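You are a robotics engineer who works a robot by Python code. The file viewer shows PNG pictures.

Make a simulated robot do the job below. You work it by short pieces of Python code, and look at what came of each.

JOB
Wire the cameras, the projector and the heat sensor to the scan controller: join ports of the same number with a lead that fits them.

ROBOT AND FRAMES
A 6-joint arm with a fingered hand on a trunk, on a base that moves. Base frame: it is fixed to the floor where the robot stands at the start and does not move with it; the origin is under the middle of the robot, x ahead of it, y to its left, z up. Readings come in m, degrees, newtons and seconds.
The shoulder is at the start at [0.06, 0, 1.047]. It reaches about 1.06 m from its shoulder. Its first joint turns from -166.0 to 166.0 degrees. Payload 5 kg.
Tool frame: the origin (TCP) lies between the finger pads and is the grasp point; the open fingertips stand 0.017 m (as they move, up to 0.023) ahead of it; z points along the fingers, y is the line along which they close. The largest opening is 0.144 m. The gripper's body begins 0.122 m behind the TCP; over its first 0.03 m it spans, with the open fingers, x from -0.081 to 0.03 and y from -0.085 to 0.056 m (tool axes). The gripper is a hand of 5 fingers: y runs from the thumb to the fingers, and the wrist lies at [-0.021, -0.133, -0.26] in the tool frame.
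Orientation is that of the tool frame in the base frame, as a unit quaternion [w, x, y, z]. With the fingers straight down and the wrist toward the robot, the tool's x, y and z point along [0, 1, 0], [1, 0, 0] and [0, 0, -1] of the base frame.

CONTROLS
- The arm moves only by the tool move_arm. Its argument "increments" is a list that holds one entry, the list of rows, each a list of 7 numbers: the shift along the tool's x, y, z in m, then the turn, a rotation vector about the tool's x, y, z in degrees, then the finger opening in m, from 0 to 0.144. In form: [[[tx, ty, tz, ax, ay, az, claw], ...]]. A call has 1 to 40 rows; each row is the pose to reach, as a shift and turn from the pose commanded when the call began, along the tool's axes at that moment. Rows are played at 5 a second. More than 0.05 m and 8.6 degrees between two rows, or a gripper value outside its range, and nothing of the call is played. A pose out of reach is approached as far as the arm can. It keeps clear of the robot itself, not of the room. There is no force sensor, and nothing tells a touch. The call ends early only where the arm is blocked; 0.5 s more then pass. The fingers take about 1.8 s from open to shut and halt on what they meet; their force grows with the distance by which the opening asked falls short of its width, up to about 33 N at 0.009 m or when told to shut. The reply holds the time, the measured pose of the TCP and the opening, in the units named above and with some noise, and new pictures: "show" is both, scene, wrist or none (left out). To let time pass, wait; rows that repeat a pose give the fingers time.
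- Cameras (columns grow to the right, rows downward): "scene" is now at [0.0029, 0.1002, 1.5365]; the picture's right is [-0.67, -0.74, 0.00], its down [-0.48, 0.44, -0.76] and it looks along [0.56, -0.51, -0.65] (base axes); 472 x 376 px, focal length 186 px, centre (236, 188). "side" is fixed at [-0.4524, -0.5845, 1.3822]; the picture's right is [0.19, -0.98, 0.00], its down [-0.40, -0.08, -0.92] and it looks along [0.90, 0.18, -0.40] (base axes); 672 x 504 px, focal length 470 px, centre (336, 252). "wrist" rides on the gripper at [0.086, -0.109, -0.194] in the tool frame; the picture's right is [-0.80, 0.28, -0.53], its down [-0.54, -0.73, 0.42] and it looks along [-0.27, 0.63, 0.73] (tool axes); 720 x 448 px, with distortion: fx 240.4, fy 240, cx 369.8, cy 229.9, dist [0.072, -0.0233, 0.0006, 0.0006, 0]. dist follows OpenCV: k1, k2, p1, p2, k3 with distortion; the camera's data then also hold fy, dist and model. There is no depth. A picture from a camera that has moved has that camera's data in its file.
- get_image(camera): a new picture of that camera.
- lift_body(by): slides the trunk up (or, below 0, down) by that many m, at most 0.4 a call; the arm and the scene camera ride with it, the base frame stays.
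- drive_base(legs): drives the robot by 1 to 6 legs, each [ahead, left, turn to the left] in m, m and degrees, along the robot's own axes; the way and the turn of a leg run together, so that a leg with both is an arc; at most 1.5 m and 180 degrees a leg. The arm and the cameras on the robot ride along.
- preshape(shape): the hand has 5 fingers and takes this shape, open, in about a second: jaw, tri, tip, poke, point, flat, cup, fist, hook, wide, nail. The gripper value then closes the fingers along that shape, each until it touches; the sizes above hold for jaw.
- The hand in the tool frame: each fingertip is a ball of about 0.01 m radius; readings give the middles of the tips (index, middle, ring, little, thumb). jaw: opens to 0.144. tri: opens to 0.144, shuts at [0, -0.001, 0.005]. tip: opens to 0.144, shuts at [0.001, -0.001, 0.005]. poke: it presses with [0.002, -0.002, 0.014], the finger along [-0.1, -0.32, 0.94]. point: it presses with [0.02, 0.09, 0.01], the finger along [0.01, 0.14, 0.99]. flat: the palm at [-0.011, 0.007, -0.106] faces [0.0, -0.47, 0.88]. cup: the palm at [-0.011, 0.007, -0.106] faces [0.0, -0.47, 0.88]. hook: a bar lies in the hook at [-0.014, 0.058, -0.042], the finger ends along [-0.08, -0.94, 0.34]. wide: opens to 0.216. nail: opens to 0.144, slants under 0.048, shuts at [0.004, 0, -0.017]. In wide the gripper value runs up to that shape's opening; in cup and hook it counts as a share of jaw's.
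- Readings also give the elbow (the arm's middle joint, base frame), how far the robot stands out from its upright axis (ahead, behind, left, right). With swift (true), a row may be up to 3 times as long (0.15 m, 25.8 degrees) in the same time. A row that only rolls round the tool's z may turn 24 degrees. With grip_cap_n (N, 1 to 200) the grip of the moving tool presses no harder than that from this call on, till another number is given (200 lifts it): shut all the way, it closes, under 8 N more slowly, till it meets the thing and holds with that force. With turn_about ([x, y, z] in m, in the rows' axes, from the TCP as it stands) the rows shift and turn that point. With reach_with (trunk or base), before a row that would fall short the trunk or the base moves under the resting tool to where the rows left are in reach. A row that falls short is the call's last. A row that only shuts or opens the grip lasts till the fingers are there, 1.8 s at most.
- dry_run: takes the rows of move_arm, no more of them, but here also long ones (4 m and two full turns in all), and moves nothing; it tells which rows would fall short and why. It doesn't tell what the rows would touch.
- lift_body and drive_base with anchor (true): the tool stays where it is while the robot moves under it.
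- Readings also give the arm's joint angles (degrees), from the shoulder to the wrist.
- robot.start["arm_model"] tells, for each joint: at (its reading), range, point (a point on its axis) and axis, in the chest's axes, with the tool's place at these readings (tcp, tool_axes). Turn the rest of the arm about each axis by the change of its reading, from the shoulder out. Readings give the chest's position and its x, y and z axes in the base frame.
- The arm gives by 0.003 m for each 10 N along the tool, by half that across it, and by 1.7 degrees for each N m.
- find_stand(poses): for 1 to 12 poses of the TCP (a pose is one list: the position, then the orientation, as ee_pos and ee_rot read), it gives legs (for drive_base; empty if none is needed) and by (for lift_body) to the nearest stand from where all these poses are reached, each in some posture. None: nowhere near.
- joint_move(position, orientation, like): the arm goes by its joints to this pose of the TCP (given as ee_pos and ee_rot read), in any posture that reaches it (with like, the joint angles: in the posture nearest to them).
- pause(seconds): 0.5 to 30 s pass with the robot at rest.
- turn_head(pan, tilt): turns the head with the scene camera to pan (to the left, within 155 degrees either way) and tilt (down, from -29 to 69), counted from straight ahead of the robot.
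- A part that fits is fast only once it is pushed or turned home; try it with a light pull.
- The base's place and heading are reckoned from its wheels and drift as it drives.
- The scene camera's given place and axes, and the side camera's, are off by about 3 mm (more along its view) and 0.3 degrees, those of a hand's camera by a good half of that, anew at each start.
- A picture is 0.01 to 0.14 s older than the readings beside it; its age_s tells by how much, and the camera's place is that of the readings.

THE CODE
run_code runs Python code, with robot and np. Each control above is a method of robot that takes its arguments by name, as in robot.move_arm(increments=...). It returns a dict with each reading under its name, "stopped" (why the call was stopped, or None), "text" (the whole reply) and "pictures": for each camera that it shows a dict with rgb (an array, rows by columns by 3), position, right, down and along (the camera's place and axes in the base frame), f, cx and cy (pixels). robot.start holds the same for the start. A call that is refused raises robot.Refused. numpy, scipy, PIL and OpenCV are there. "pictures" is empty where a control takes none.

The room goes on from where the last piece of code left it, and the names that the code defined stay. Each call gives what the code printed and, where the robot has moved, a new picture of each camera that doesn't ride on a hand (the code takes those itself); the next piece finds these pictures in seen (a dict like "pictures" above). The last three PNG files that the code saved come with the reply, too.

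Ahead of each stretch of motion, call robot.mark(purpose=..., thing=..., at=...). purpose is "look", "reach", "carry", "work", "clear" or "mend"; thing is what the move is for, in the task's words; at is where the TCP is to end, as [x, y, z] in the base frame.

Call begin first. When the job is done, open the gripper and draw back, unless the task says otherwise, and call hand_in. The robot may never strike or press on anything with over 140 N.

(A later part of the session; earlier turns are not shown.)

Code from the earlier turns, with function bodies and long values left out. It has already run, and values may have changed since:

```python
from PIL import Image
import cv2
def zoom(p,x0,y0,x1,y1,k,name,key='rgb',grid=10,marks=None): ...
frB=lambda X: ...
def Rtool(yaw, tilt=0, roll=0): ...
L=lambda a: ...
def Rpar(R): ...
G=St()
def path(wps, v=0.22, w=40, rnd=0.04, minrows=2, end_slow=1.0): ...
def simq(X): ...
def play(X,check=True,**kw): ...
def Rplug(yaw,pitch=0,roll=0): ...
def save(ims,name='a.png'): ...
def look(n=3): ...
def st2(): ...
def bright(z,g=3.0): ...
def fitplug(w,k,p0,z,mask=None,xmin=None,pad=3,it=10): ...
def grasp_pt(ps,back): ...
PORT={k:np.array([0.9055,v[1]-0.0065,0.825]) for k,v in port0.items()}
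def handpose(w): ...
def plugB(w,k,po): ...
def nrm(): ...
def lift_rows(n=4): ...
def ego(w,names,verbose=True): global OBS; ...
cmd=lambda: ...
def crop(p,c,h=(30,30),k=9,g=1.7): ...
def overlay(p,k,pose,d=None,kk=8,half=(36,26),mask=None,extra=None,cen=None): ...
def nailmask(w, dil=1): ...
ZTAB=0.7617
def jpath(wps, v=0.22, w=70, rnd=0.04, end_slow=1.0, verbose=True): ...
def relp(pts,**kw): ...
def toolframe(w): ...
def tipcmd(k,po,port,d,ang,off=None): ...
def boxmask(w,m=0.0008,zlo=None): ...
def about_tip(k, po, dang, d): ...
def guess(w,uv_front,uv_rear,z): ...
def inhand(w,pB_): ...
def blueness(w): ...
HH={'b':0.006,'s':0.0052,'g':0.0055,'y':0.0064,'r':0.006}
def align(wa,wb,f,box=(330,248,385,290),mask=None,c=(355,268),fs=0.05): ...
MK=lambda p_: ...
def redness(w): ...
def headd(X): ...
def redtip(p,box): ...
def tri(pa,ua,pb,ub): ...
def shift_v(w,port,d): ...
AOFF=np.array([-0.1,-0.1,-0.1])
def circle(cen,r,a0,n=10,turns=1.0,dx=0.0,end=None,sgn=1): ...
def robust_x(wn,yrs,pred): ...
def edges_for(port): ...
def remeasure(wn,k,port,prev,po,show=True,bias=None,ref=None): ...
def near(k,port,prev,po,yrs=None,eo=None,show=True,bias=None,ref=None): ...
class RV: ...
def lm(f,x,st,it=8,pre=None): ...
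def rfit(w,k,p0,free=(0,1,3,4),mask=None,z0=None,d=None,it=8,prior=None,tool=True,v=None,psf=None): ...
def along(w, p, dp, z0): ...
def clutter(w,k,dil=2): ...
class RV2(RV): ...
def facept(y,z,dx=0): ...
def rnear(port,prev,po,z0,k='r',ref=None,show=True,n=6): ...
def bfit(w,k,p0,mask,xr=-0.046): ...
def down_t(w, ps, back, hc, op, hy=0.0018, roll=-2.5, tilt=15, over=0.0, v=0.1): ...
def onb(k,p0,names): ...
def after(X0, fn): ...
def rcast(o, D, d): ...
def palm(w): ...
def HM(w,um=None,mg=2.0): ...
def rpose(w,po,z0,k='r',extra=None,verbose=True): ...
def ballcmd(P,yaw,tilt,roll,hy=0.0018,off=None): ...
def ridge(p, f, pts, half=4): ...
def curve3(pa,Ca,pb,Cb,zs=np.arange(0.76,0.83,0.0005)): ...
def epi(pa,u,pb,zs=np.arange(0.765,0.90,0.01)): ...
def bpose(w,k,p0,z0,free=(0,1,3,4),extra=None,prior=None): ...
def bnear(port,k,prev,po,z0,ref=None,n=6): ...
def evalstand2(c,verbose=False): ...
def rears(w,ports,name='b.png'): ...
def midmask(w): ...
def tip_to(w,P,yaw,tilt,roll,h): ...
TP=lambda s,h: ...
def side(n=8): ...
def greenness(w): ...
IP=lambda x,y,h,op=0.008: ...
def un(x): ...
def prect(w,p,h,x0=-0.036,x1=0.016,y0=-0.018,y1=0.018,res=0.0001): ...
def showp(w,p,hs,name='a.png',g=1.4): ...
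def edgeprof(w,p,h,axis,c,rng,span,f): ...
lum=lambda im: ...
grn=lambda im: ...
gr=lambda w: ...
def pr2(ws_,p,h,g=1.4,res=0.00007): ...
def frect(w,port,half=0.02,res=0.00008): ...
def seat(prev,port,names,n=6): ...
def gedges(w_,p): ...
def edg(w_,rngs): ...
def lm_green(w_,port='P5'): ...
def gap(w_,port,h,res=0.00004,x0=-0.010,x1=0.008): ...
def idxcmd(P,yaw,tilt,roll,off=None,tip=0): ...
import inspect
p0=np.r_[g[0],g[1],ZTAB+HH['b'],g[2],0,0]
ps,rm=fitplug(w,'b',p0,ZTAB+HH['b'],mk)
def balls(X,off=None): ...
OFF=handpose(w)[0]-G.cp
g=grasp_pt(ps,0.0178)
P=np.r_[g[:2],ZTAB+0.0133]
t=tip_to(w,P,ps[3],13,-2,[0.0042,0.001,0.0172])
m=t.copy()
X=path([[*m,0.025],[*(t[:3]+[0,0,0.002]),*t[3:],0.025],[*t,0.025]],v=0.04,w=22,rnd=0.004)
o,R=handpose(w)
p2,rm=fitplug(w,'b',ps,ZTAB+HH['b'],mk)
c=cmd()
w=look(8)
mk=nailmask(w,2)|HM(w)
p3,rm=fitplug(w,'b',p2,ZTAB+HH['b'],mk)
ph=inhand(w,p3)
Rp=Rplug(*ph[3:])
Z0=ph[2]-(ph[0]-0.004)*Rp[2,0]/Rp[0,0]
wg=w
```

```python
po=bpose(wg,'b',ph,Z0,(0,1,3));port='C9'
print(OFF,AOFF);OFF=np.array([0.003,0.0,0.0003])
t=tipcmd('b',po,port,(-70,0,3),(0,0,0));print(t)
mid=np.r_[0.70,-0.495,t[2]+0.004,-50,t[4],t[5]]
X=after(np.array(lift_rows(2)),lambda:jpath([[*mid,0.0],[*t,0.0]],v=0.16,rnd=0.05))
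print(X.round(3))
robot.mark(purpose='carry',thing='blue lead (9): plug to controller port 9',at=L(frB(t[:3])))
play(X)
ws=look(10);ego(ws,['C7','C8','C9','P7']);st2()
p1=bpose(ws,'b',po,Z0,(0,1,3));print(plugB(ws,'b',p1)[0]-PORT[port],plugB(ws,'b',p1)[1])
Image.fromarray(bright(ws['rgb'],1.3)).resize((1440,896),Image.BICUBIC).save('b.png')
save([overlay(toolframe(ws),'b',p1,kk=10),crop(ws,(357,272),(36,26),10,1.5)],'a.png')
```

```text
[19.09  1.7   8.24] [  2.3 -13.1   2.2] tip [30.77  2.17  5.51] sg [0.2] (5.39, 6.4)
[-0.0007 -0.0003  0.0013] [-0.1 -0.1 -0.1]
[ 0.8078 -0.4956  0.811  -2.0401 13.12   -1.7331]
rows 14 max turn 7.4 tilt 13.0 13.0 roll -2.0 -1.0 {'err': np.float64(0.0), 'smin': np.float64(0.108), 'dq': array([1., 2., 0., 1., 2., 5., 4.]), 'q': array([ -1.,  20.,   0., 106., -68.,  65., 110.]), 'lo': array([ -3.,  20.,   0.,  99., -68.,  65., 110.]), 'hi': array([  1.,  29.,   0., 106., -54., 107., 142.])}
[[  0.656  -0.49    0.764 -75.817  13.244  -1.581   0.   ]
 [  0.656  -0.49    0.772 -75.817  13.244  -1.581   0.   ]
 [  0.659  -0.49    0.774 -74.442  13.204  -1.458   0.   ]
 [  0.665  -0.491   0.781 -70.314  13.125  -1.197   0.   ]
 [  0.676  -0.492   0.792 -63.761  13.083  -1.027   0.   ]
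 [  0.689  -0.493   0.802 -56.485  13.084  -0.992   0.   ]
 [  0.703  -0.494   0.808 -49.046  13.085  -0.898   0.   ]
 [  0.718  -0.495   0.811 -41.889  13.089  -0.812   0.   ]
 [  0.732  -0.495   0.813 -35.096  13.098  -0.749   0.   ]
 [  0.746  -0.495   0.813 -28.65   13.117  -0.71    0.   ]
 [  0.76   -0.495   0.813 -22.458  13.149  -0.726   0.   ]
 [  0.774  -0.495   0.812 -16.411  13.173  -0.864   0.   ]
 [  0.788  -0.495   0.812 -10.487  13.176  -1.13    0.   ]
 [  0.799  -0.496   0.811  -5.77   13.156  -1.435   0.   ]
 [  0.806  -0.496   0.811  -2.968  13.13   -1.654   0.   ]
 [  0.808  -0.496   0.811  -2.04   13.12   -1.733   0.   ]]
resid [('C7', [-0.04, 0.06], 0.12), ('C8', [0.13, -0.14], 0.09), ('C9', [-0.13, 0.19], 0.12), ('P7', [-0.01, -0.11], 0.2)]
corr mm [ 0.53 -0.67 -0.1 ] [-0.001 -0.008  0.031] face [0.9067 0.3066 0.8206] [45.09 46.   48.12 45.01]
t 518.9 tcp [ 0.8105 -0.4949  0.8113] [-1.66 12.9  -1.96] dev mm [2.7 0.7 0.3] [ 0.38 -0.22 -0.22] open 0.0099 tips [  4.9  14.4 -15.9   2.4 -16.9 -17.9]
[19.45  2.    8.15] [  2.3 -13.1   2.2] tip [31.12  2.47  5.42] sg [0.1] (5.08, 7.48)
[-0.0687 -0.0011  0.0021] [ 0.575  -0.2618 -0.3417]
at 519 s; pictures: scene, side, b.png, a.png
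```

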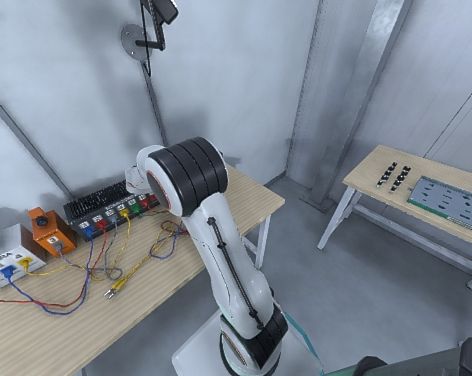

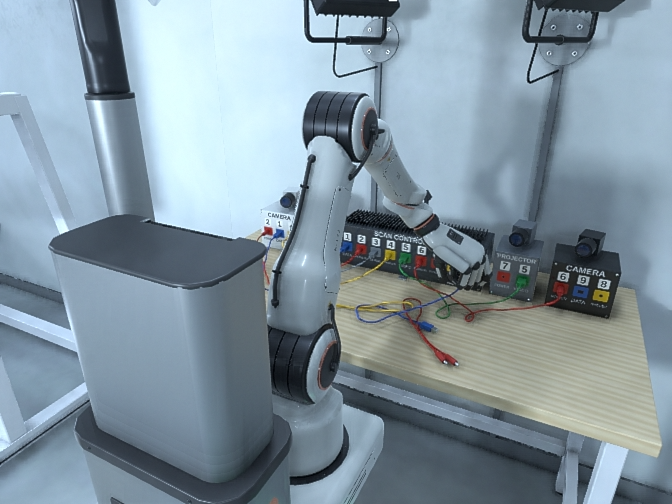

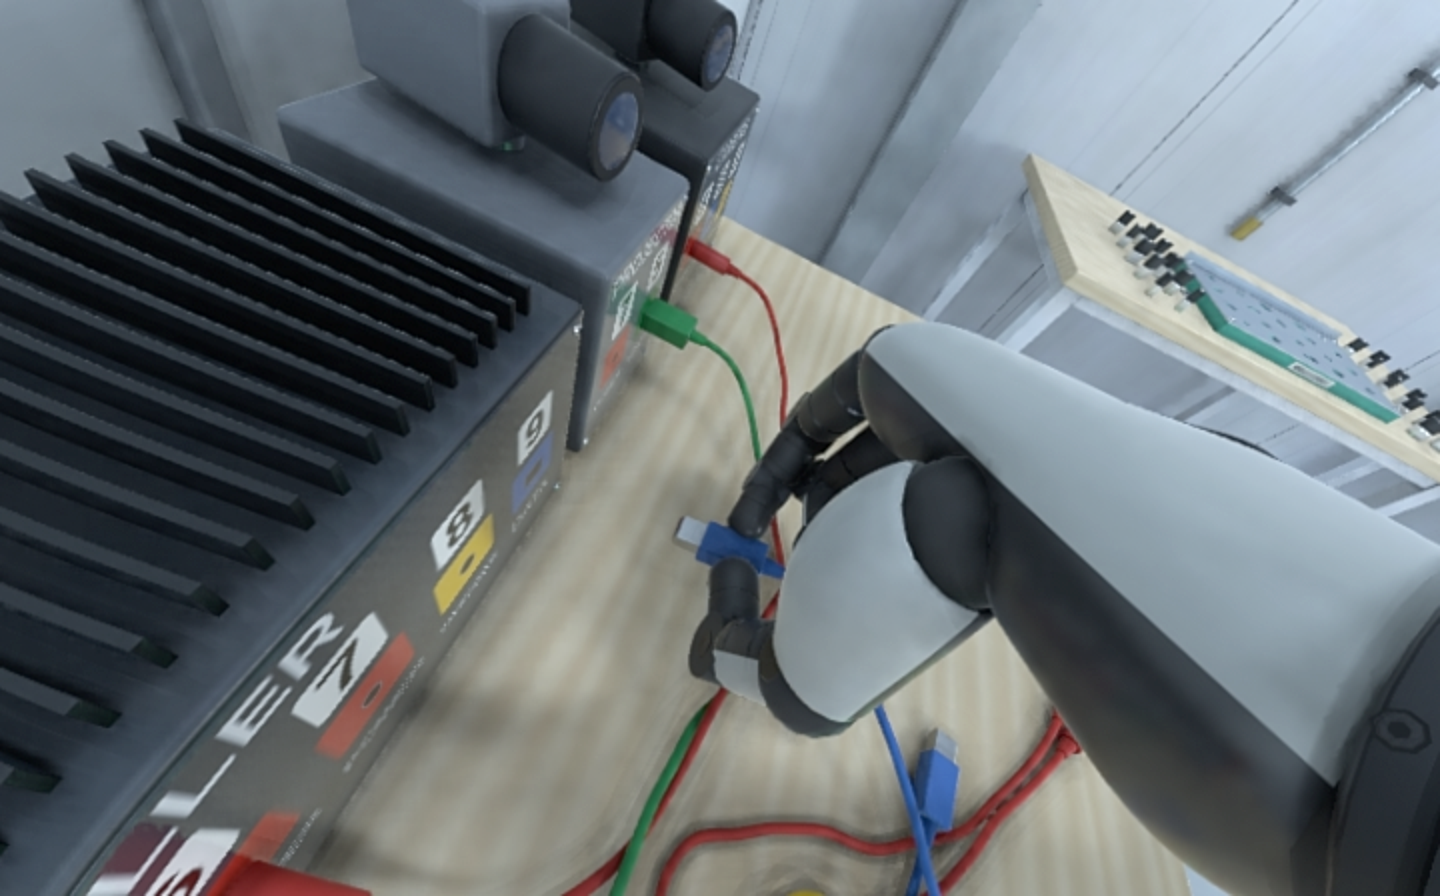

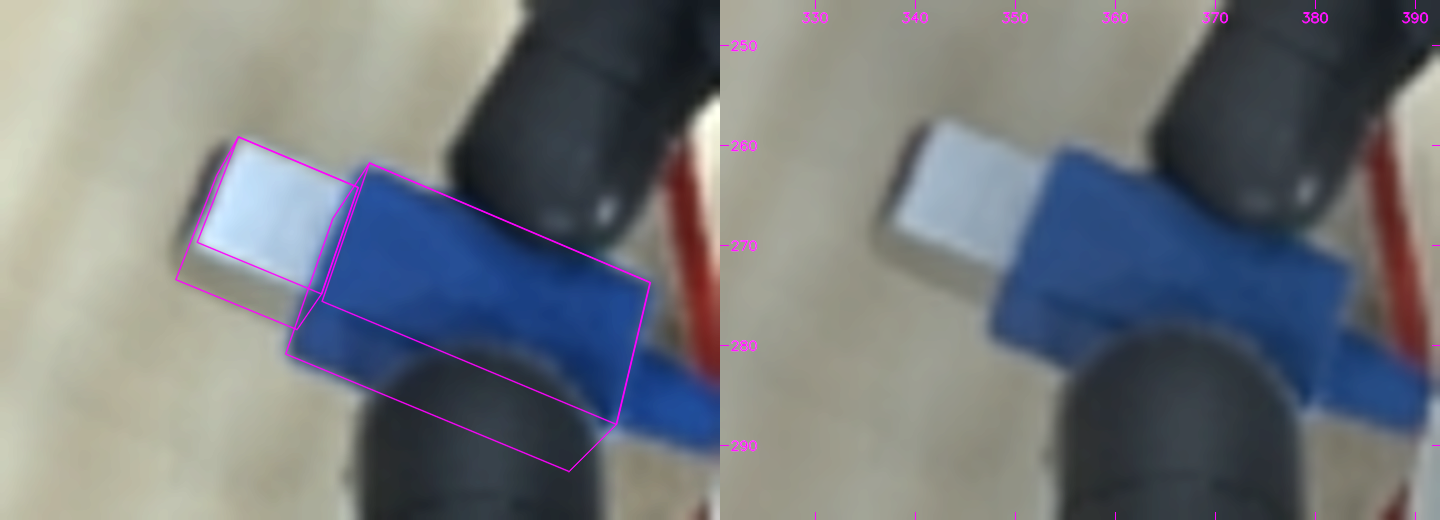

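```python
align(wg,ws,blueness,mask=nailmask(ws,2)|HM(ws))
p2=bpose(ws,'b',p1,Z0,(0,1,3,4));p3=bpose(ws,'b',p1,Z0,(0,1,3,5));p3=bpose(ws,'b',p1,Z0,(0,1,3,4,5))
save(pr2([wg,ws],p1,0.0058),'a.png');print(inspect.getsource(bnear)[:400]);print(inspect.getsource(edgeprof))
```

```text
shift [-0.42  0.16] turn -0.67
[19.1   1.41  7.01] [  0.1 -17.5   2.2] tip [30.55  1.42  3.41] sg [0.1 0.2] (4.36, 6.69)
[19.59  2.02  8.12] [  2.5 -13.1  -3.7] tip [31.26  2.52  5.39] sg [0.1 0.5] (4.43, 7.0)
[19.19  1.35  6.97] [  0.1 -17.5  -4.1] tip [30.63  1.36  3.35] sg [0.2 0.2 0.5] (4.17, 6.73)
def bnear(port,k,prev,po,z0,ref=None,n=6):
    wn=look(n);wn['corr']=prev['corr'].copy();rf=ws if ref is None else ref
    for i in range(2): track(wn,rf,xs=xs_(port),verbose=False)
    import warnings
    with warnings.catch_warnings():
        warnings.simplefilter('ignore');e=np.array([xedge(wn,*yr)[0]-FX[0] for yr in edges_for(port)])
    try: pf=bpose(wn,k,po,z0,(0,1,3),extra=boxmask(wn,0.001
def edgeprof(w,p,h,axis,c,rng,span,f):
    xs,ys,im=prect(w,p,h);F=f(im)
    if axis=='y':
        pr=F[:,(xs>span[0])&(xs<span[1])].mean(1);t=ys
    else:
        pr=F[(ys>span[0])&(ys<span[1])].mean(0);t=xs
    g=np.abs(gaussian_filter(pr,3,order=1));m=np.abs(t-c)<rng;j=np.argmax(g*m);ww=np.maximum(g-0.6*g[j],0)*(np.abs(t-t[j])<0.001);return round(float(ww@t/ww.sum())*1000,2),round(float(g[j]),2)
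at 519 s; pictures: a.png
```

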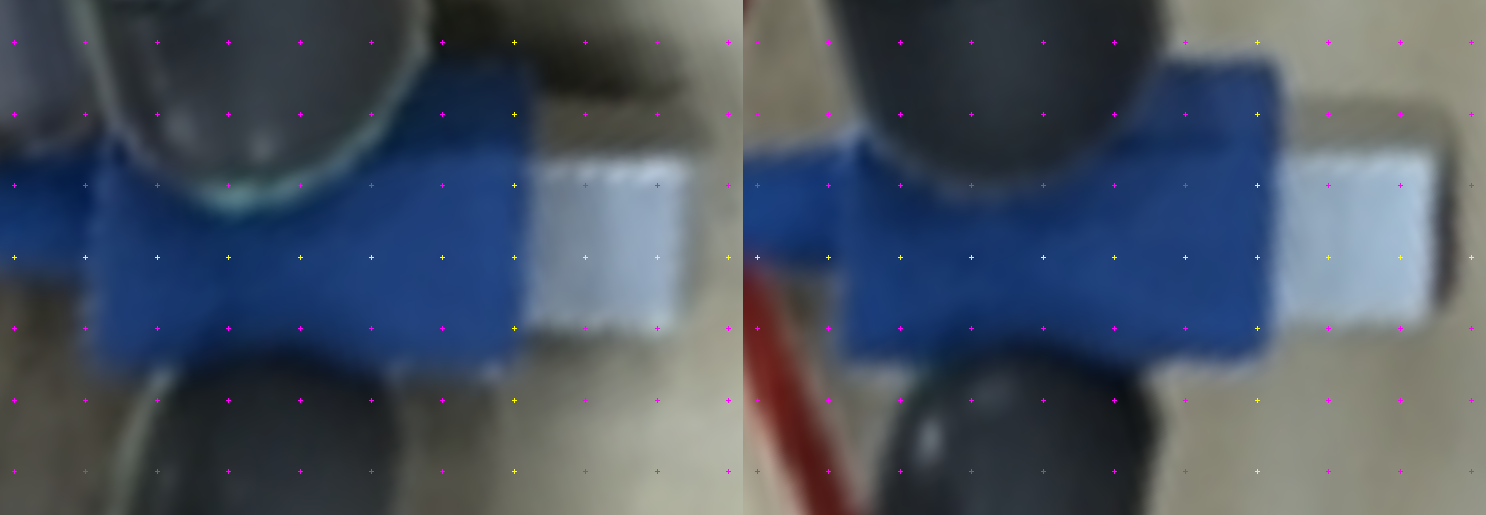

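```python
for w_ in (wg,ws):
    a=bpose(w_,'b',p1,Z0,(0,1,3,4));b=bpose(w_,'b',p1,Z0,(0,1,3,4,5))
def bedges(w_,p):
    q=toolframe(w_);e=lambda *a:edgeprof(q,p,*a,blueness)[0]
    r=dict(Rf=e(.0058,'y',-.0075,.002,(-.006,-.001)),Rr=e(.0058,'y',-.0075,.002,(-.028,-.0265)),Lb=e(-.0058,'y',.0075,.002,(-.005,-.001)),FR=e(.0058,'x',0,.0025,(-.006,-.005)),FM=e(.0058,'x',0,.0025,(-.003,.003)),FLb=e(-.0058,'x',0,.003,(.005,.007)),Re=e(.0058,'x',-.0287,.002,(-.006,-.003)))
    print(r);return r
bedges(wg,p1);bedges(ws,p1)
print(ws['tips'],wg['tips'])
```

```text
[18.2   0.33  6.03] [ -2.9 -22.    2.2] tip [29.31 -0.24  1.54] sg [0.3 0.5] (4.56, 6.31)
[18.31  0.28  6.14] [ -2.7 -21.5  -5.2] tip [29.46 -0.24  1.75] sg [0.4 0.5 1.1] (4.47, 6.18)
[19.1   1.41  7.01] [  0.1 -17.5   2.2] tip [30.55  1.42  3.41] sg [0.1 0.2] (4.36, 6.69)
[19.19  1.35  6.97] [  0.1 -17.5  -4.1] tip [30.63  1.36  3.35] sg [0.2 0.2 0.5] (4.17, 6.73)
Traceback (most recent call last):
  File "code472", line 5, in bedges
    r=dict(Rf=e(.0058,'y',-.0075,.002,(-.006,-.001)),Rr=e(.0058,'y',-.0075,.002,(-.028,-.0265)),Lb=e(-.0058,'y',.0075,.002,(-.005,-.001)),FR=e(.0058,'x',0,.0025,(-.006,-.005)),FM=e(.0058,'x',0,.0025,(-.003,.003)),FLb=e(-.0058,'x',0,.003,(.005,.007)),Re=e(.0058,'x',-.0287,.002,(-.006,-.003)))
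              ~^^^^^^^^^^^^^^^^^^^^^^^^^^^^^^^^^^^^^
  File "code472", line 4, in <lambda>
    q=toolframe(w_);e=lambda *a:edgeprof(q,p,*a,blueness)[0]
                                ~~~~~~~~^^^^^^^^^^^^^^^^^
  File "code374", line 14, in edgeprof
    xs,ys,im=prect(w,p,h);F=f(im)
                            ~^^^^
  File "code239", line 9, in blueness
    im=w['rgb'].astype(np.float32);return (im[...,2]-im[...,0])/(im.sum(2)/3+10)
       ~^^^^^^^
IndexError: only integers, slices (`:`), ellipsis (`...`), numpy.newaxis (`None`) and integer or boolean arrays are valid indices
at 519 s; pictures: none, as the robot has not moved
```

```python
blu=lambda im:(im[...,2]-im[...,0])/(im.sum(2)/3+10)*100
def bedges(w_,p,f=None):
    f=blu if f is None else f
    q=toolframe(w_);e=lambda *a:edgeprof(q,p,*a,f)[0]
    r=dict(Rf=e(.0058,'y',-.0075,.002,(-.006,-.001)),Rr=e(.0058,'y',-.0075,.002,(-.028,-.0265)),Lb=e(-.0058,'y',.0075,.002,(-.005,-.001)),FR=e(.0058,'x',0,.0025,(-.0065,-.005)),FM=e(.0058,'x',0,.0025,(-.003,.003)),FLb=e(-.0058,'x',0,.003,(.005,.007)),Re=e(.0058,'x',-.0287,.002,(-.006,-.003)))
    print(r);return r
bedges(wg,p1);bedges(ws,p1);bedges(wg,p1,lum);bedges(ws,p1,lum)
for w_ in (wg,ws):
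    q=toolframe(w_);e=lambda *a:edgeprof(q,p1,*a,lum)[0]
    print('pin',e(.0039,'y',.0058,.002,(.003,.010)),e(.0039,'y',-.0058,.002,(.003,.010)),e(.0039,'x',.012,.002,(-.004,.004)),e(.0039,'x',.001,.002,(-.004,.004)))
```

```text
{'Rf': -7.56, 'Rr': -7.82, 'Lb': 7.86, 'FR': 0.32, 'FM': 0.61, 'FLb': 0.34, 'Re': -29.27}
{'Rf': -6.87, 'Rr': -7.01, 'Lb': 7.35, 'FR': 0.35, 'FM': 0.71, 'FLb': -0.3, 'Re': -29.02}
{'Rf': -7.3, 'Rr': -9.92, 'Lb': 7.75, 'FR': -0.08, 'FM': 0.85, 'FLb': 0.38, 'Re': -30.66}
{'Rf': -7.26, 'Rr': -7.4, 'Lb': 7.82, 'FR': 0.71, 'FM': 1.14, 'FLb': 0.09, 'Re': -28.83}
pin 5.85 -6.28 11.36 0.69
pin 6.22 -5.71 12.08 0.95
at 519 s; pictures: none, as the robot has not moved
```

```python
Z0-=0.0004;po=bpose(ws,'b',p1,Z0,(0,1,3));po[5]=1.5
OFF=handpose(ws)[0]-G.cp;print(OFF)
t=tipcmd('b',po,port,(-6,0,0.3),(0,0,0));print(t)
robot.mark(purpose='carry',thing='blue lead (9): plug to controller port 9',at=L(frB(t[:3])))
play(path([[*t,0.0]],v=0.07,end_slow=1.6))
wn,pf=bnear(port,'b',ws,po,Z0)
```

```text
[19.42  1.79  7.76] [  2.3 -13.1   2.2] tip [31.1   2.26  5.03] sg [0.1] (4.7, 7.22)
[ 0.0038 -0.0011 -0.0005]
[ 0.8705 -0.494   0.8094 -2.0246 13.0935 -1.078 ]
[19.76  1.01  7.68] [ -0.4 -13.1   1.5] tip [31.45  0.94  4.95] sg [0.1] (6.22, 5.35)
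dev [2.7 0.  0. ] tips [  5.3  13.8 -16.7   4.3 -16.9 -17.6] hand-cmd [ 3.85 -0.55 -0.01] edge [0.58 0.69 0.95] cam x 7.4 track [-0.   0.8  1. ]
plug change [ 0.34 -0.78 -2.65] >> tip [-5.63 -0.69  0.76] [-2.  -0.1  0.7] if unmoved [-5.95  0.64  0.74]
at 521 s; pictures: scene, side, a.png
```

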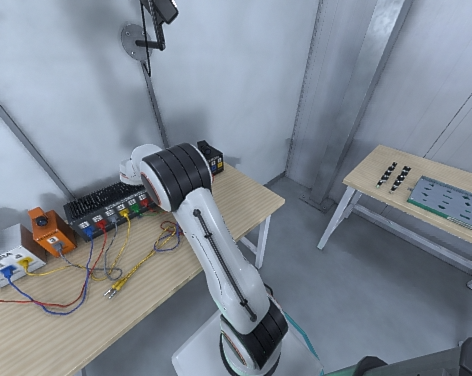

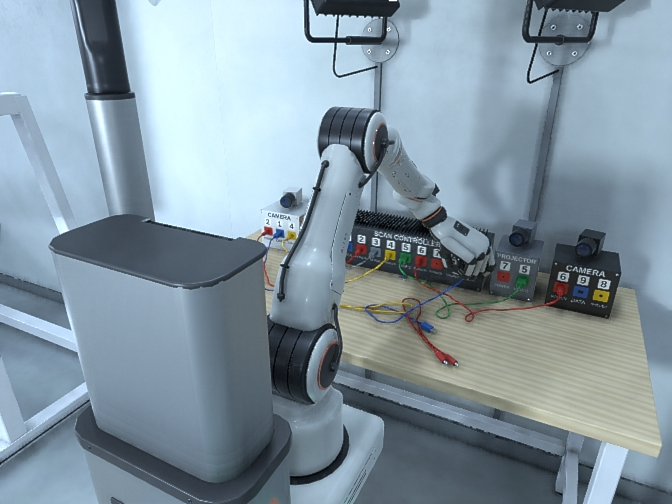

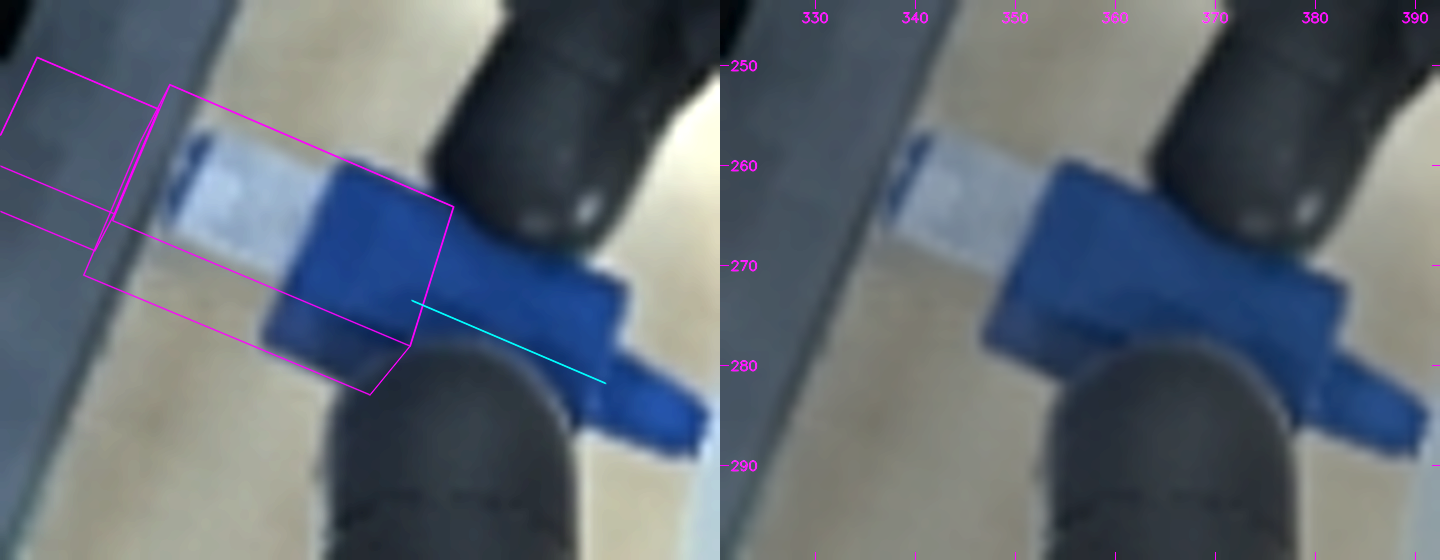

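```python
align(ws,wn,blueness,mask=nailmask(ws,2)|HM(ws),box=(343,248,392,292))
bedges(ws,po);bedges(wn,po);bedges(ws,po,lum);bedges(wn,po,lum)
def pinedges(w_,p):
    q=toolframe(w_);e=lambda *a:edgeprof(q,p,*a,lum)[0];b=lambda *a:edgeprof(q,p,*a,blu)[0]
    print('pin',e(.0039,'y',.0058,.002,(.003,.010)),e(.0039,'y',-.0058,.002,(.003,.010)),e(.0039,'x',.012,.002,(-.004,.004)),e(.0039,'x',.001,.002,(-.004,.004)),'col',b(.0039,'y',.0058,.002,(.003,.010)),b(.0039,'y',-.0058,.002,(.003,.010)))
pinedges(ws,po);pinedges(wn,po)
save(pr2([ws,wn],po,0.0058),'a.png')
print(lm_green(ws),lm_green(wn))
```

```text
shift [-0.14 -0.84] turn 1.96
{'Rf': -6.92, 'Rr': -7.05, 'Lb': 7.39, 'FR': 0.26, 'FM': 0.61, 'FLb': -0.42, 'Re': -29.19}
{'Rf': -7.51, 'Rr': -6.69, 'Lb': 6.63, 'FR': 0.6, 'FM': 1.0, 'FLb': 0.47, 'Re': -28.52}
{'Rf': -7.3, 'Rr': -7.46, 'Lb': 7.85, 'FR': 0.62, 'FM': 1.03, 'FLb': -0.03, 'Re': -28.98}
{'Rf': -8.07, 'Rr': -7.34, 'Lb': 7.24, 'FR': 0.99, 'FM': 1.42, 'FLb': 0.81, 'Re': -29.07}
pin 6.14 -5.73 11.99 0.84 col 6.8 -6.16
pin 5.24 -6.78 12.4 1.28 col 5.46 -6.98
(10.99, -13.88, -1.45, -30.69, array([-55.4, 246.2, 195.3])) (10.82, -8.8, 1.01, -29.97, array([  6.8, 244.5, 196.4]))
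at 521 s; pictures: a.png
```

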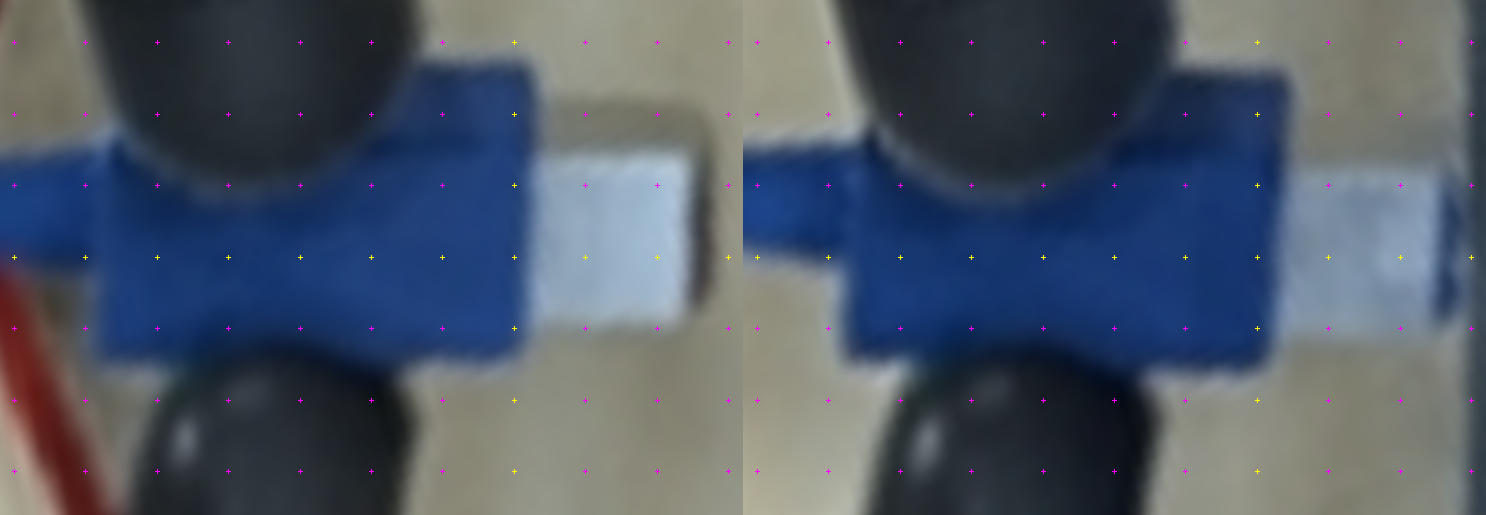

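```python
po=pf.copy();po[3]+=0.3;po[1]+=0.0001
t=about_tip('b',po,np.array([2.0,0,-0.4]),(2.8,0.5,-0.5));print(t,cmd())
robot.mark(purpose='work',thing='blue lead (9): plug into controller port 9',at=L(frB(t[:3]+[0.015,0,0])))
c=cmd();play([np.r_[c+(t-c)*a,0.0] for a in (0.5,1.0)],grip_cap_n=24)
wo=wn;wn,pf=bnear(port,'b',wn,po,Z0);bedges(wo,po,lum);bedges(wn,po,lum);pinedges(wo,po);pinedges(wn,po);print(lm_green(wn))
```

```text
[ 0.8733 -0.4946  0.809  -0.0246 13.0935 -1.478 ] [ 0.8705 -0.494   0.8094 -2.0246 13.0935 -1.078 ]
[19.56  0.97  7.73] [ -0.6 -13.1   1.5] tip [31.24  0.85  5.  ] sg [0.1] (6.58, 5.52)
dev [4.1 0.5 1.2] tips [  3.1  15.2 -16.6   4.3 -16.9 -17.6] hand-cmd [ 5.28 -0.26  0.53] edge [1.37 1.99 2.16] cam x 7.6 track [-0.   0.6 -1.1]
plug change [-0.21 -0.15 -0.52] >> tip [-1.62  0.03  0.83] [-0.2 -0.   0.3] if unmoved [-1.41  0.29  0.82]
{'Rf': -7.5, 'Rr': -7.74, 'Lb': 7.77, 'FR': 0.7, 'FM': 1.07, 'FLb': 0.3, 'Re': -29.22}
{'Rf': -7.59, 'Rr': -7.53, 'Lb': 7.68, 'FR': 0.48, 'FM': 0.76, 'FLb': -0.19, 'Re': -29.59}
pin 6.29 -5.85 12.03 0.9 col 6.45 -6.04
pin 6.09 -5.78 11.86 0.57 col 6.39 -6.02
(10.24, -9.29, 0.48, -28.91, array([  7. , 247.1, 195.7]))
at 522 s; pictures: scene, side, a.png
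```

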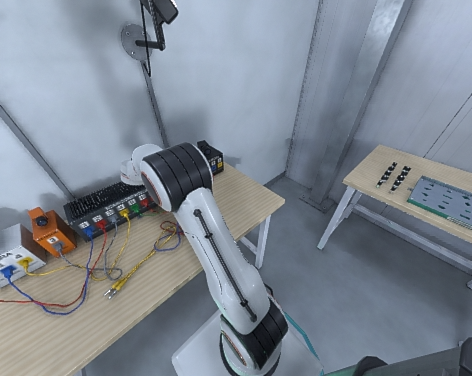

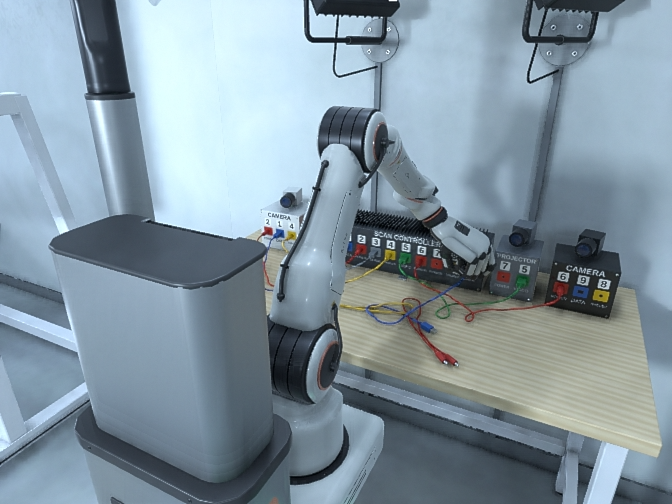

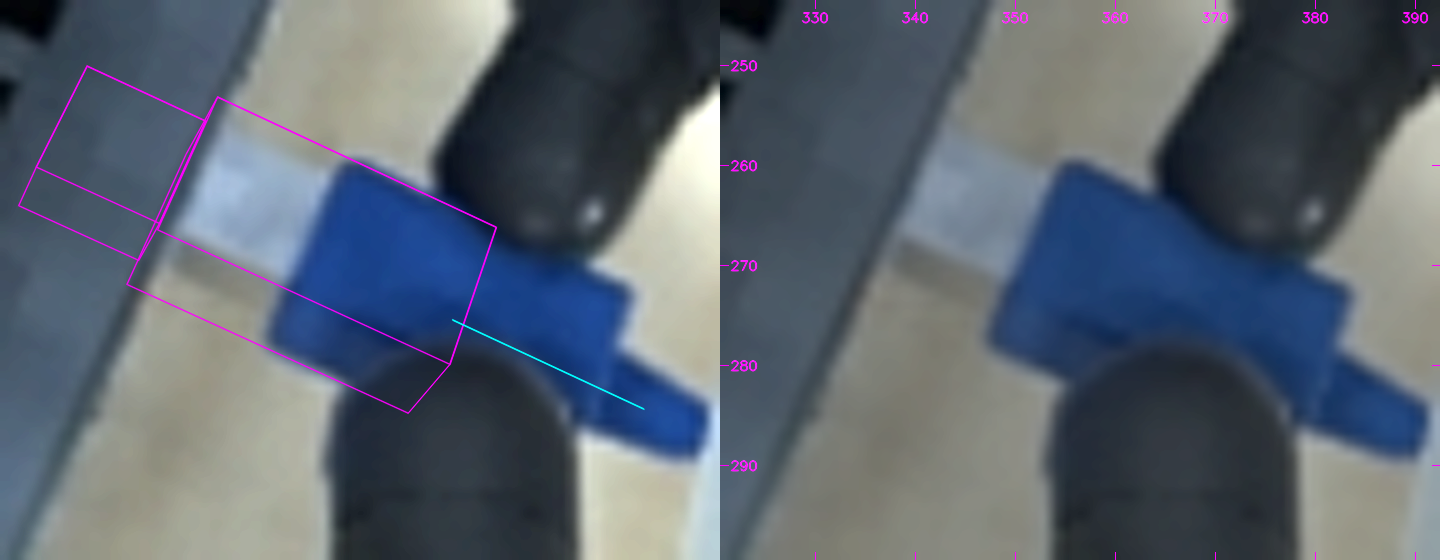

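```python
po=pf.copy()
relp([(2,0,-0.5),(4.5,0,-0.5),(7,0,-0.5)],grip_cap_n=28)
wo=wn;wn,pf=bnear(port,'b',wn,po,Z0);bedges(wo,po,lum);bedges(wn,po,lum);pinedges(wo,po);pinedges(wn,po);print(lm_green(wn))
```

```text
[18.67  3.56  7.86] [ 11.8 -13.1   1.5] tip [30.11  5.95  5.13] sg [0.2] (9.0, 7.2)
dev [-0.1 -0.4  0.8] tips [  7.9  14.5 -16.3   2.5 -16.8 -17.9] hand-cmd [ 1.11 -1.37  0.24] edge [-5.42  2.32  2.52] cam x 10.3 track [ 0.  -0.4  0.2]
plug change [-0.88  2.59 12.41] >> tip [ 0.04  3.88 -0.1 ] [11.6 -0.3 -2.3] if unmoved [ 1.17 -1.22  0.14]
{'Rf': -7.47, 'Rr': -7.65, 'Lb': 7.8, 'FR': 0.7, 'FM': 0.98, 'FLb': -0.01, 'Re': -29.33}
{'Rf': -5.08, 'Rr': -10.11, 'Lb': 9.93, 'FR': -3.09, 'FM': 1.11, 'FLb': -2.01, 'Re': -28.8}
pin 6.31 -5.59 12.08 0.79 col 6.6 -5.87
pin 3.26 -6.69 10.0 0.75 col 5.03 -3.32
(10.72, -8.98, 0.87, -32.58, array([  9.7, 245.2, 195.3]))
at 523 s; pictures: scene, side, a.png
```

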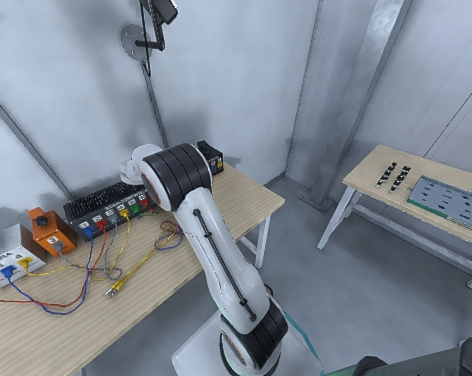

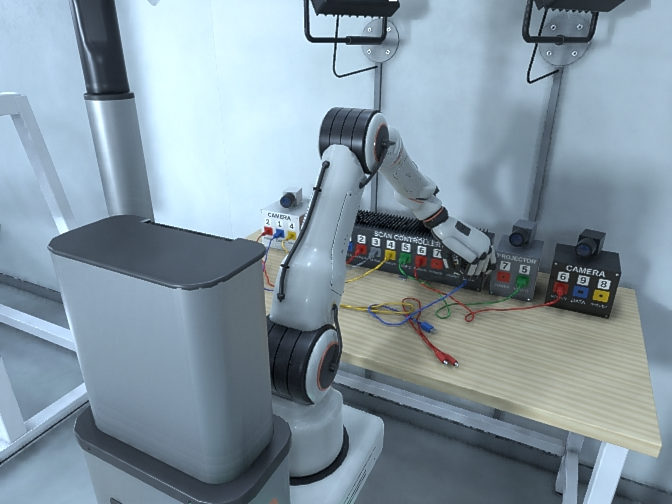

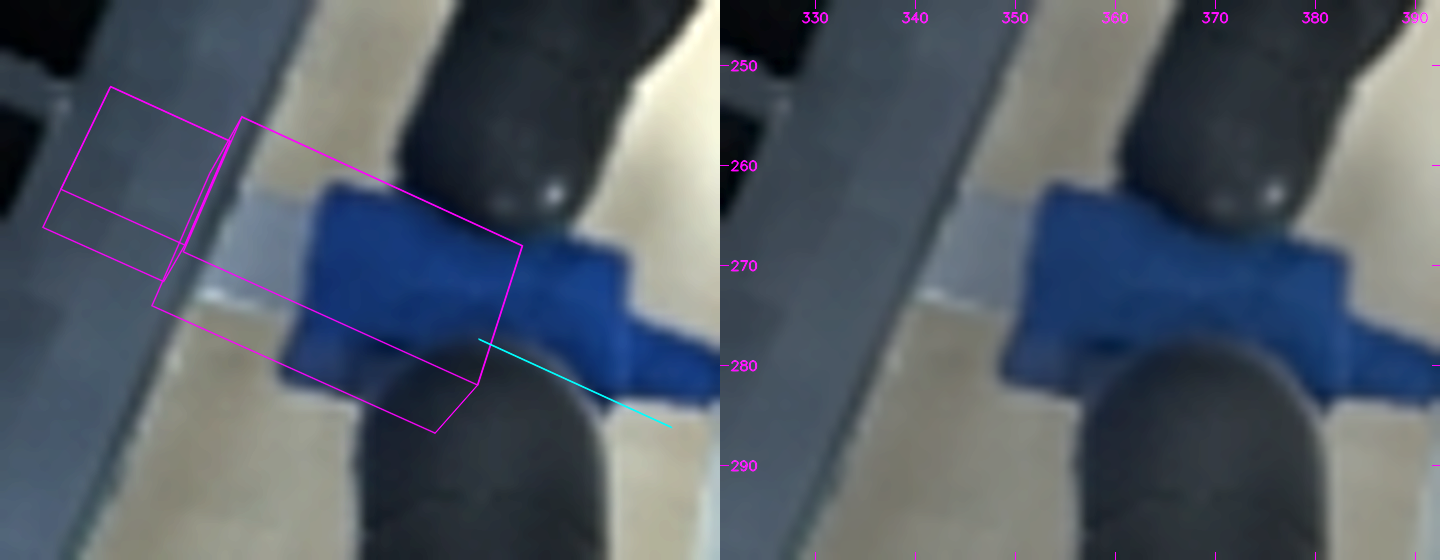

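```python
wj=wn;wpre=wo
print([k for k in G.__dict__])
s=side(10);Image.fromarray(crop(s,(465,272),(45,35),12,1.8)).save('b.png')
pj_=bpose(wj,'b',pf,Z0,(0,1,3,4),extra=boxmask(wj,0.001));pj_=bpose(wj,'b',pf,Z0,(0,1,3,4,5),extra=boxmask(wj,0.001))
bedges(wj,pf,lum);pinedges(wj,pf)
save(pr2([wpre],po,0.0058)+pr2([wj],pf,0.0058),'a.png')
```

```text
['log', 'pics', 'r', 'p', 'R', 'par', 'q', 'open', 'tips', 'cp', 'cpar', 'copen', 'mp', 'mR', 'mpar', 'w', 'off', 'ov', 'mk']
[18.26  3.06  6.22] [  9.6 -19.6   1.5] tip [29.41  4.94  2.19] sg [0.2 0.3] (7.31, 5.55)
[18.5   3.2   6.56] [ 10.5 -18.1  -3.6] tip [29.71  5.28  2.84] sg [0.2 0.3 0.5] (7.3, 5.69)
{'Rf': -7.21, 'Rr': -7.8, 'Lb': 8.1, 'FR': 1.01, 'FM': 1.51, 'FLb': 0.05, 'Re': -29.18}
pin 5.15 -5.11 9.54 1.08 col 6.5 -5.21
at 523 s; pictures: b.png, a.png
```

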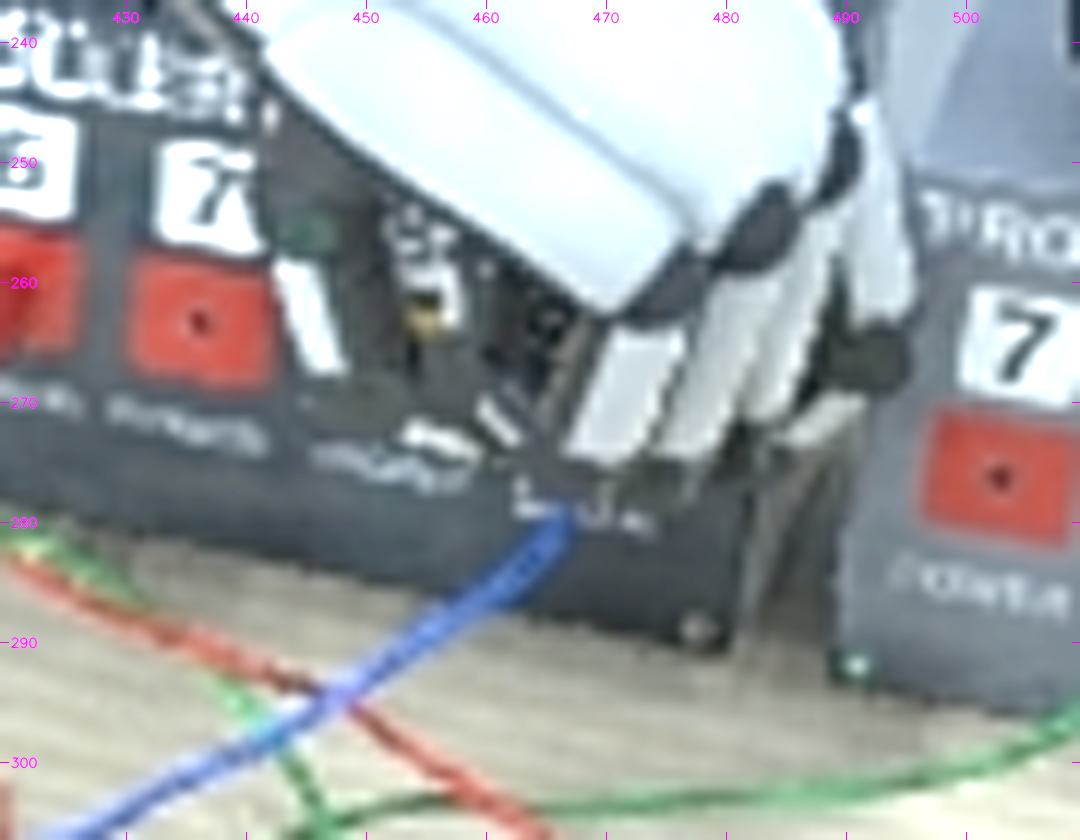

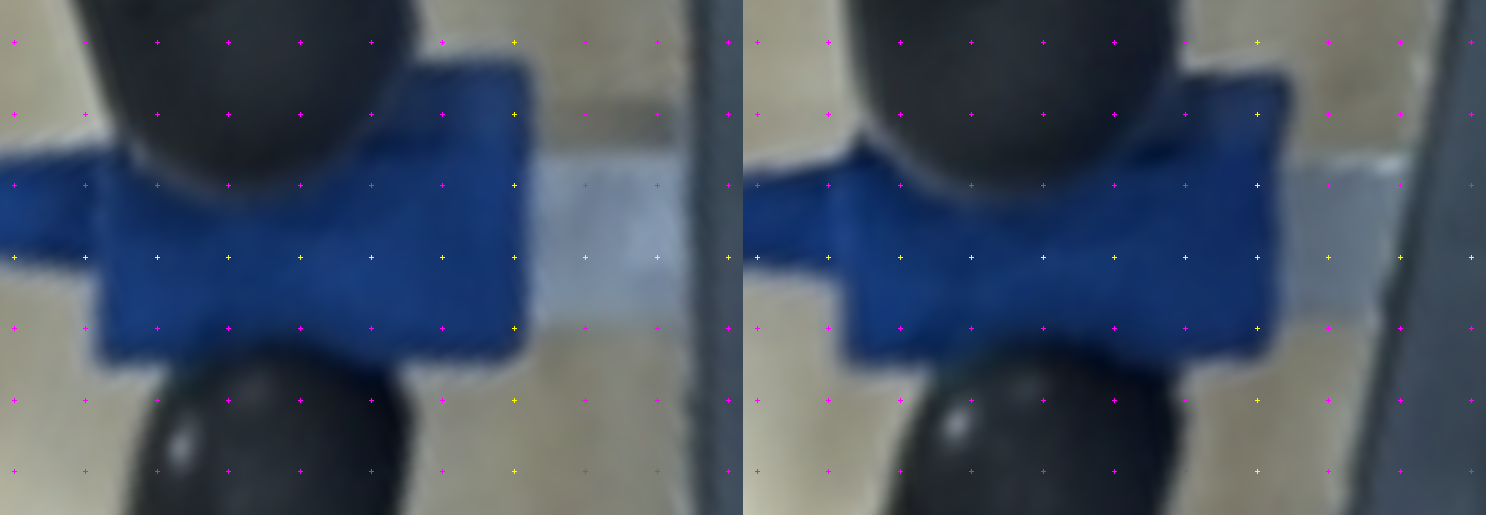

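```python
ids=[]
for p in G.pics:
    if 'ee' not in p: continue
    b=blueness(p)[262:280,352:378]
    if (b>0.6).mean()>0.4:
        ids.append(p['i']);print(p['i'],p['ee'][0].round(4),Rpar(p['ee'][1]).round(1),(p['tips'].ravel()*1000).round(1),(np.array(p.get('corr',np.zeros(6)))*1000).round(1))
ims=[]
for i in ids:
    z=np.ascontiguousarray(bright(zoom(G.pics[i],325,245,397,299,3,None,grid=0),1.6));cv2.putText(z,str(i),(3,15),0,0.5,(255,0,255),1);ims.append(z)
while len(ims)%7: ims.append(ims[0]*0)
Image.fromarray(np.vstack([np.hstack(ims[i:i+7]) for i in range(0,len(ims),7)])).save('a.png')
```

```text
143 [ 0.7081 -0.2692  0.8057] [71.7  0.1  0.1] [  3.3  25.2 -15.6   2.7 -26.  -18.3] [0. 0. 0. 0. 0. 0.]
144 [ 0.7081 -0.2692  0.8057] [71.7  0.1  0.1] [  3.3  25.2 -15.6   2.7 -26.  -18.3] [-1.4 -2.4 -0.1  0.3 -1.1  0.4]
145 [ 0.6816 -0.2736  0.7579] [72.1 -0.1 -3.2] [  4.2  19.1 -17.8   2.6 -19.9 -18.5] [ 0.5 -0.3  1.  -0.2 -0.7  0.7]
146 [ 0.6841 -0.2677  0.7578] [71.5 -0.  -3. ] [  3.8  21.1 -15.7   3.6 -21.9 -18. ] [ 0.9 -0.6  1.8  0.  -0.6  0.3]
147 [ 0.6824 -0.2673  0.7559] [71.7  0.  -2.9] [  5.   14.8 -15.3   3.1 -16.4 -18. ] [ 1.2 -1.2  1.   0.1 -0.4  0.3]
148 [0.7643 0.114  0.8101] [-2.2 -0.2 -3.1] [  5.   14.8 -15.3   3.7 -16.9 -18.6] [-0.2 -0.1 -0.1  0.1 -0.1 -0. ]
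196 [ 0.5766 -0.0266  0.7566] [-82.2  13.3  -3.2] [  4.1  22.9 -15.6   3.4 -24.4 -18.3] [ 0.2 -0.3 -0.4  0.   0.   0. ]
197 [ 0.577  -0.0263  0.7561] [-82.2  13.3  -3.2] [  4.3  14.5 -15.7   3.  -18.4 -17.9] [ 0.2 -0.3 -0.4  0.   0.   0. ]
198 [ 0.8013 -0.1293  0.8091] [-2.9 13.1 -2.7] [  4.3  14.5 -15.7   3.2 -16.5 -18.7] [ 0.1 -1.3 -0.   0.5 -0.1 -0. ]
199 [ 0.8731 -0.1269  0.8095] [-2.3 12.6 -2.9] [  4.3  14.5 -15.7   3.2 -16.5 -18.7] [-0.2 -0.2 -0.9  0.9 -0.  -0.1]
200 [ 0.8704 -0.128   0.81  ] [-2.3 12.7 -2.9] [  4.3  14.5 -15.7   3.2 -16.5 -18.7] [-0.  -0.4 -1.5 -0.4 -0.6 -0.3]
201 [ 0.8775 -0.1279  0.8107] [-2.4 12.7 -2.9] [  5.4  13.9 -14.3   3.2 -16.5 -18.7] [-0.  -1.1  0.4 -0.8 -0.7 -0.3]
202 [ 0.8823 -0.1279  0.8098] [-2.4 12.7 -2.9] [  4.3  14.4 -15.6   3.2 -16.5 -18.7] [-0.8  0.6  0.9 -1.2 -0.9 -0.4]
204 [ 0.8854 -0.1275  0.8091] [-2.2 12.6 -2.9] [  3.9  14.9 -14.3   4.6 -17.7 -18.5] [-0.8  0.9 -0.6 -1.8 -1.2 -0.5]
285 [ 0.665  -0.4407  0.7658] [-89.8   7.9   9.8] [  3.1  23.1 -15.6   2.7 -22.1 -18.8] [0. 0. 0. 0. 0. 0.]
286 [ 0.6669 -0.4768  0.764 ] [-89.8   7.9   9.8] [  3.1  23.1 -15.6   2.7 -22.1 -18.8] [0. 0. 0. 0. 0. 0.]
287 [ 0.661  -0.4926  0.7571] [-75.5  13.   -1.8] [  4.3  23.5 -16.    2.7 -22.1 -18.8] [0. 0. 0. 0. 0. 0.]
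288 [ 0.6607 -0.4904  0.7564] [-75.6  13.3  -1.7] [  4.9  14.4 -15.9   2.4 -16.9 -17.9] [0. 0. 0. 0. 0. 0.]
289 [ 0.8117 -0.4959  0.8106] [-1.7 13.  -2. ] [  4.9  14.4 -15.9   2.4 -16.9 -17.9] [-0.4 -0.6  0.4  0.2 -0.4 -0.3]
290 [ 0.8751 -0.4929  0.8103] [-1.8 13.  -0.9] [  5.3  13.8 -16.7   4.3 -16.9 -17.6] [-0.2 -0.6 -0.8 -1.6 -1.2 -0.6]
291 [ 0.8764 -0.4939  0.8093] [ 0.3 13.  -1.3] [  3.1  15.2 -16.6   4.3 -16.9 -17.6] [-0.7  0.4 -0.4  1.8  0.4 -0.2]
292 [ 0.8793 -0.495   0.8103] [-0.  13.1 -1.1] [  7.9  14.5 -16.3   2.5 -16.8 -17.9] [-0.6 -0.  -0.2  0.8 -0.1 -0.3]
at 523 s; pictures: a.png
```

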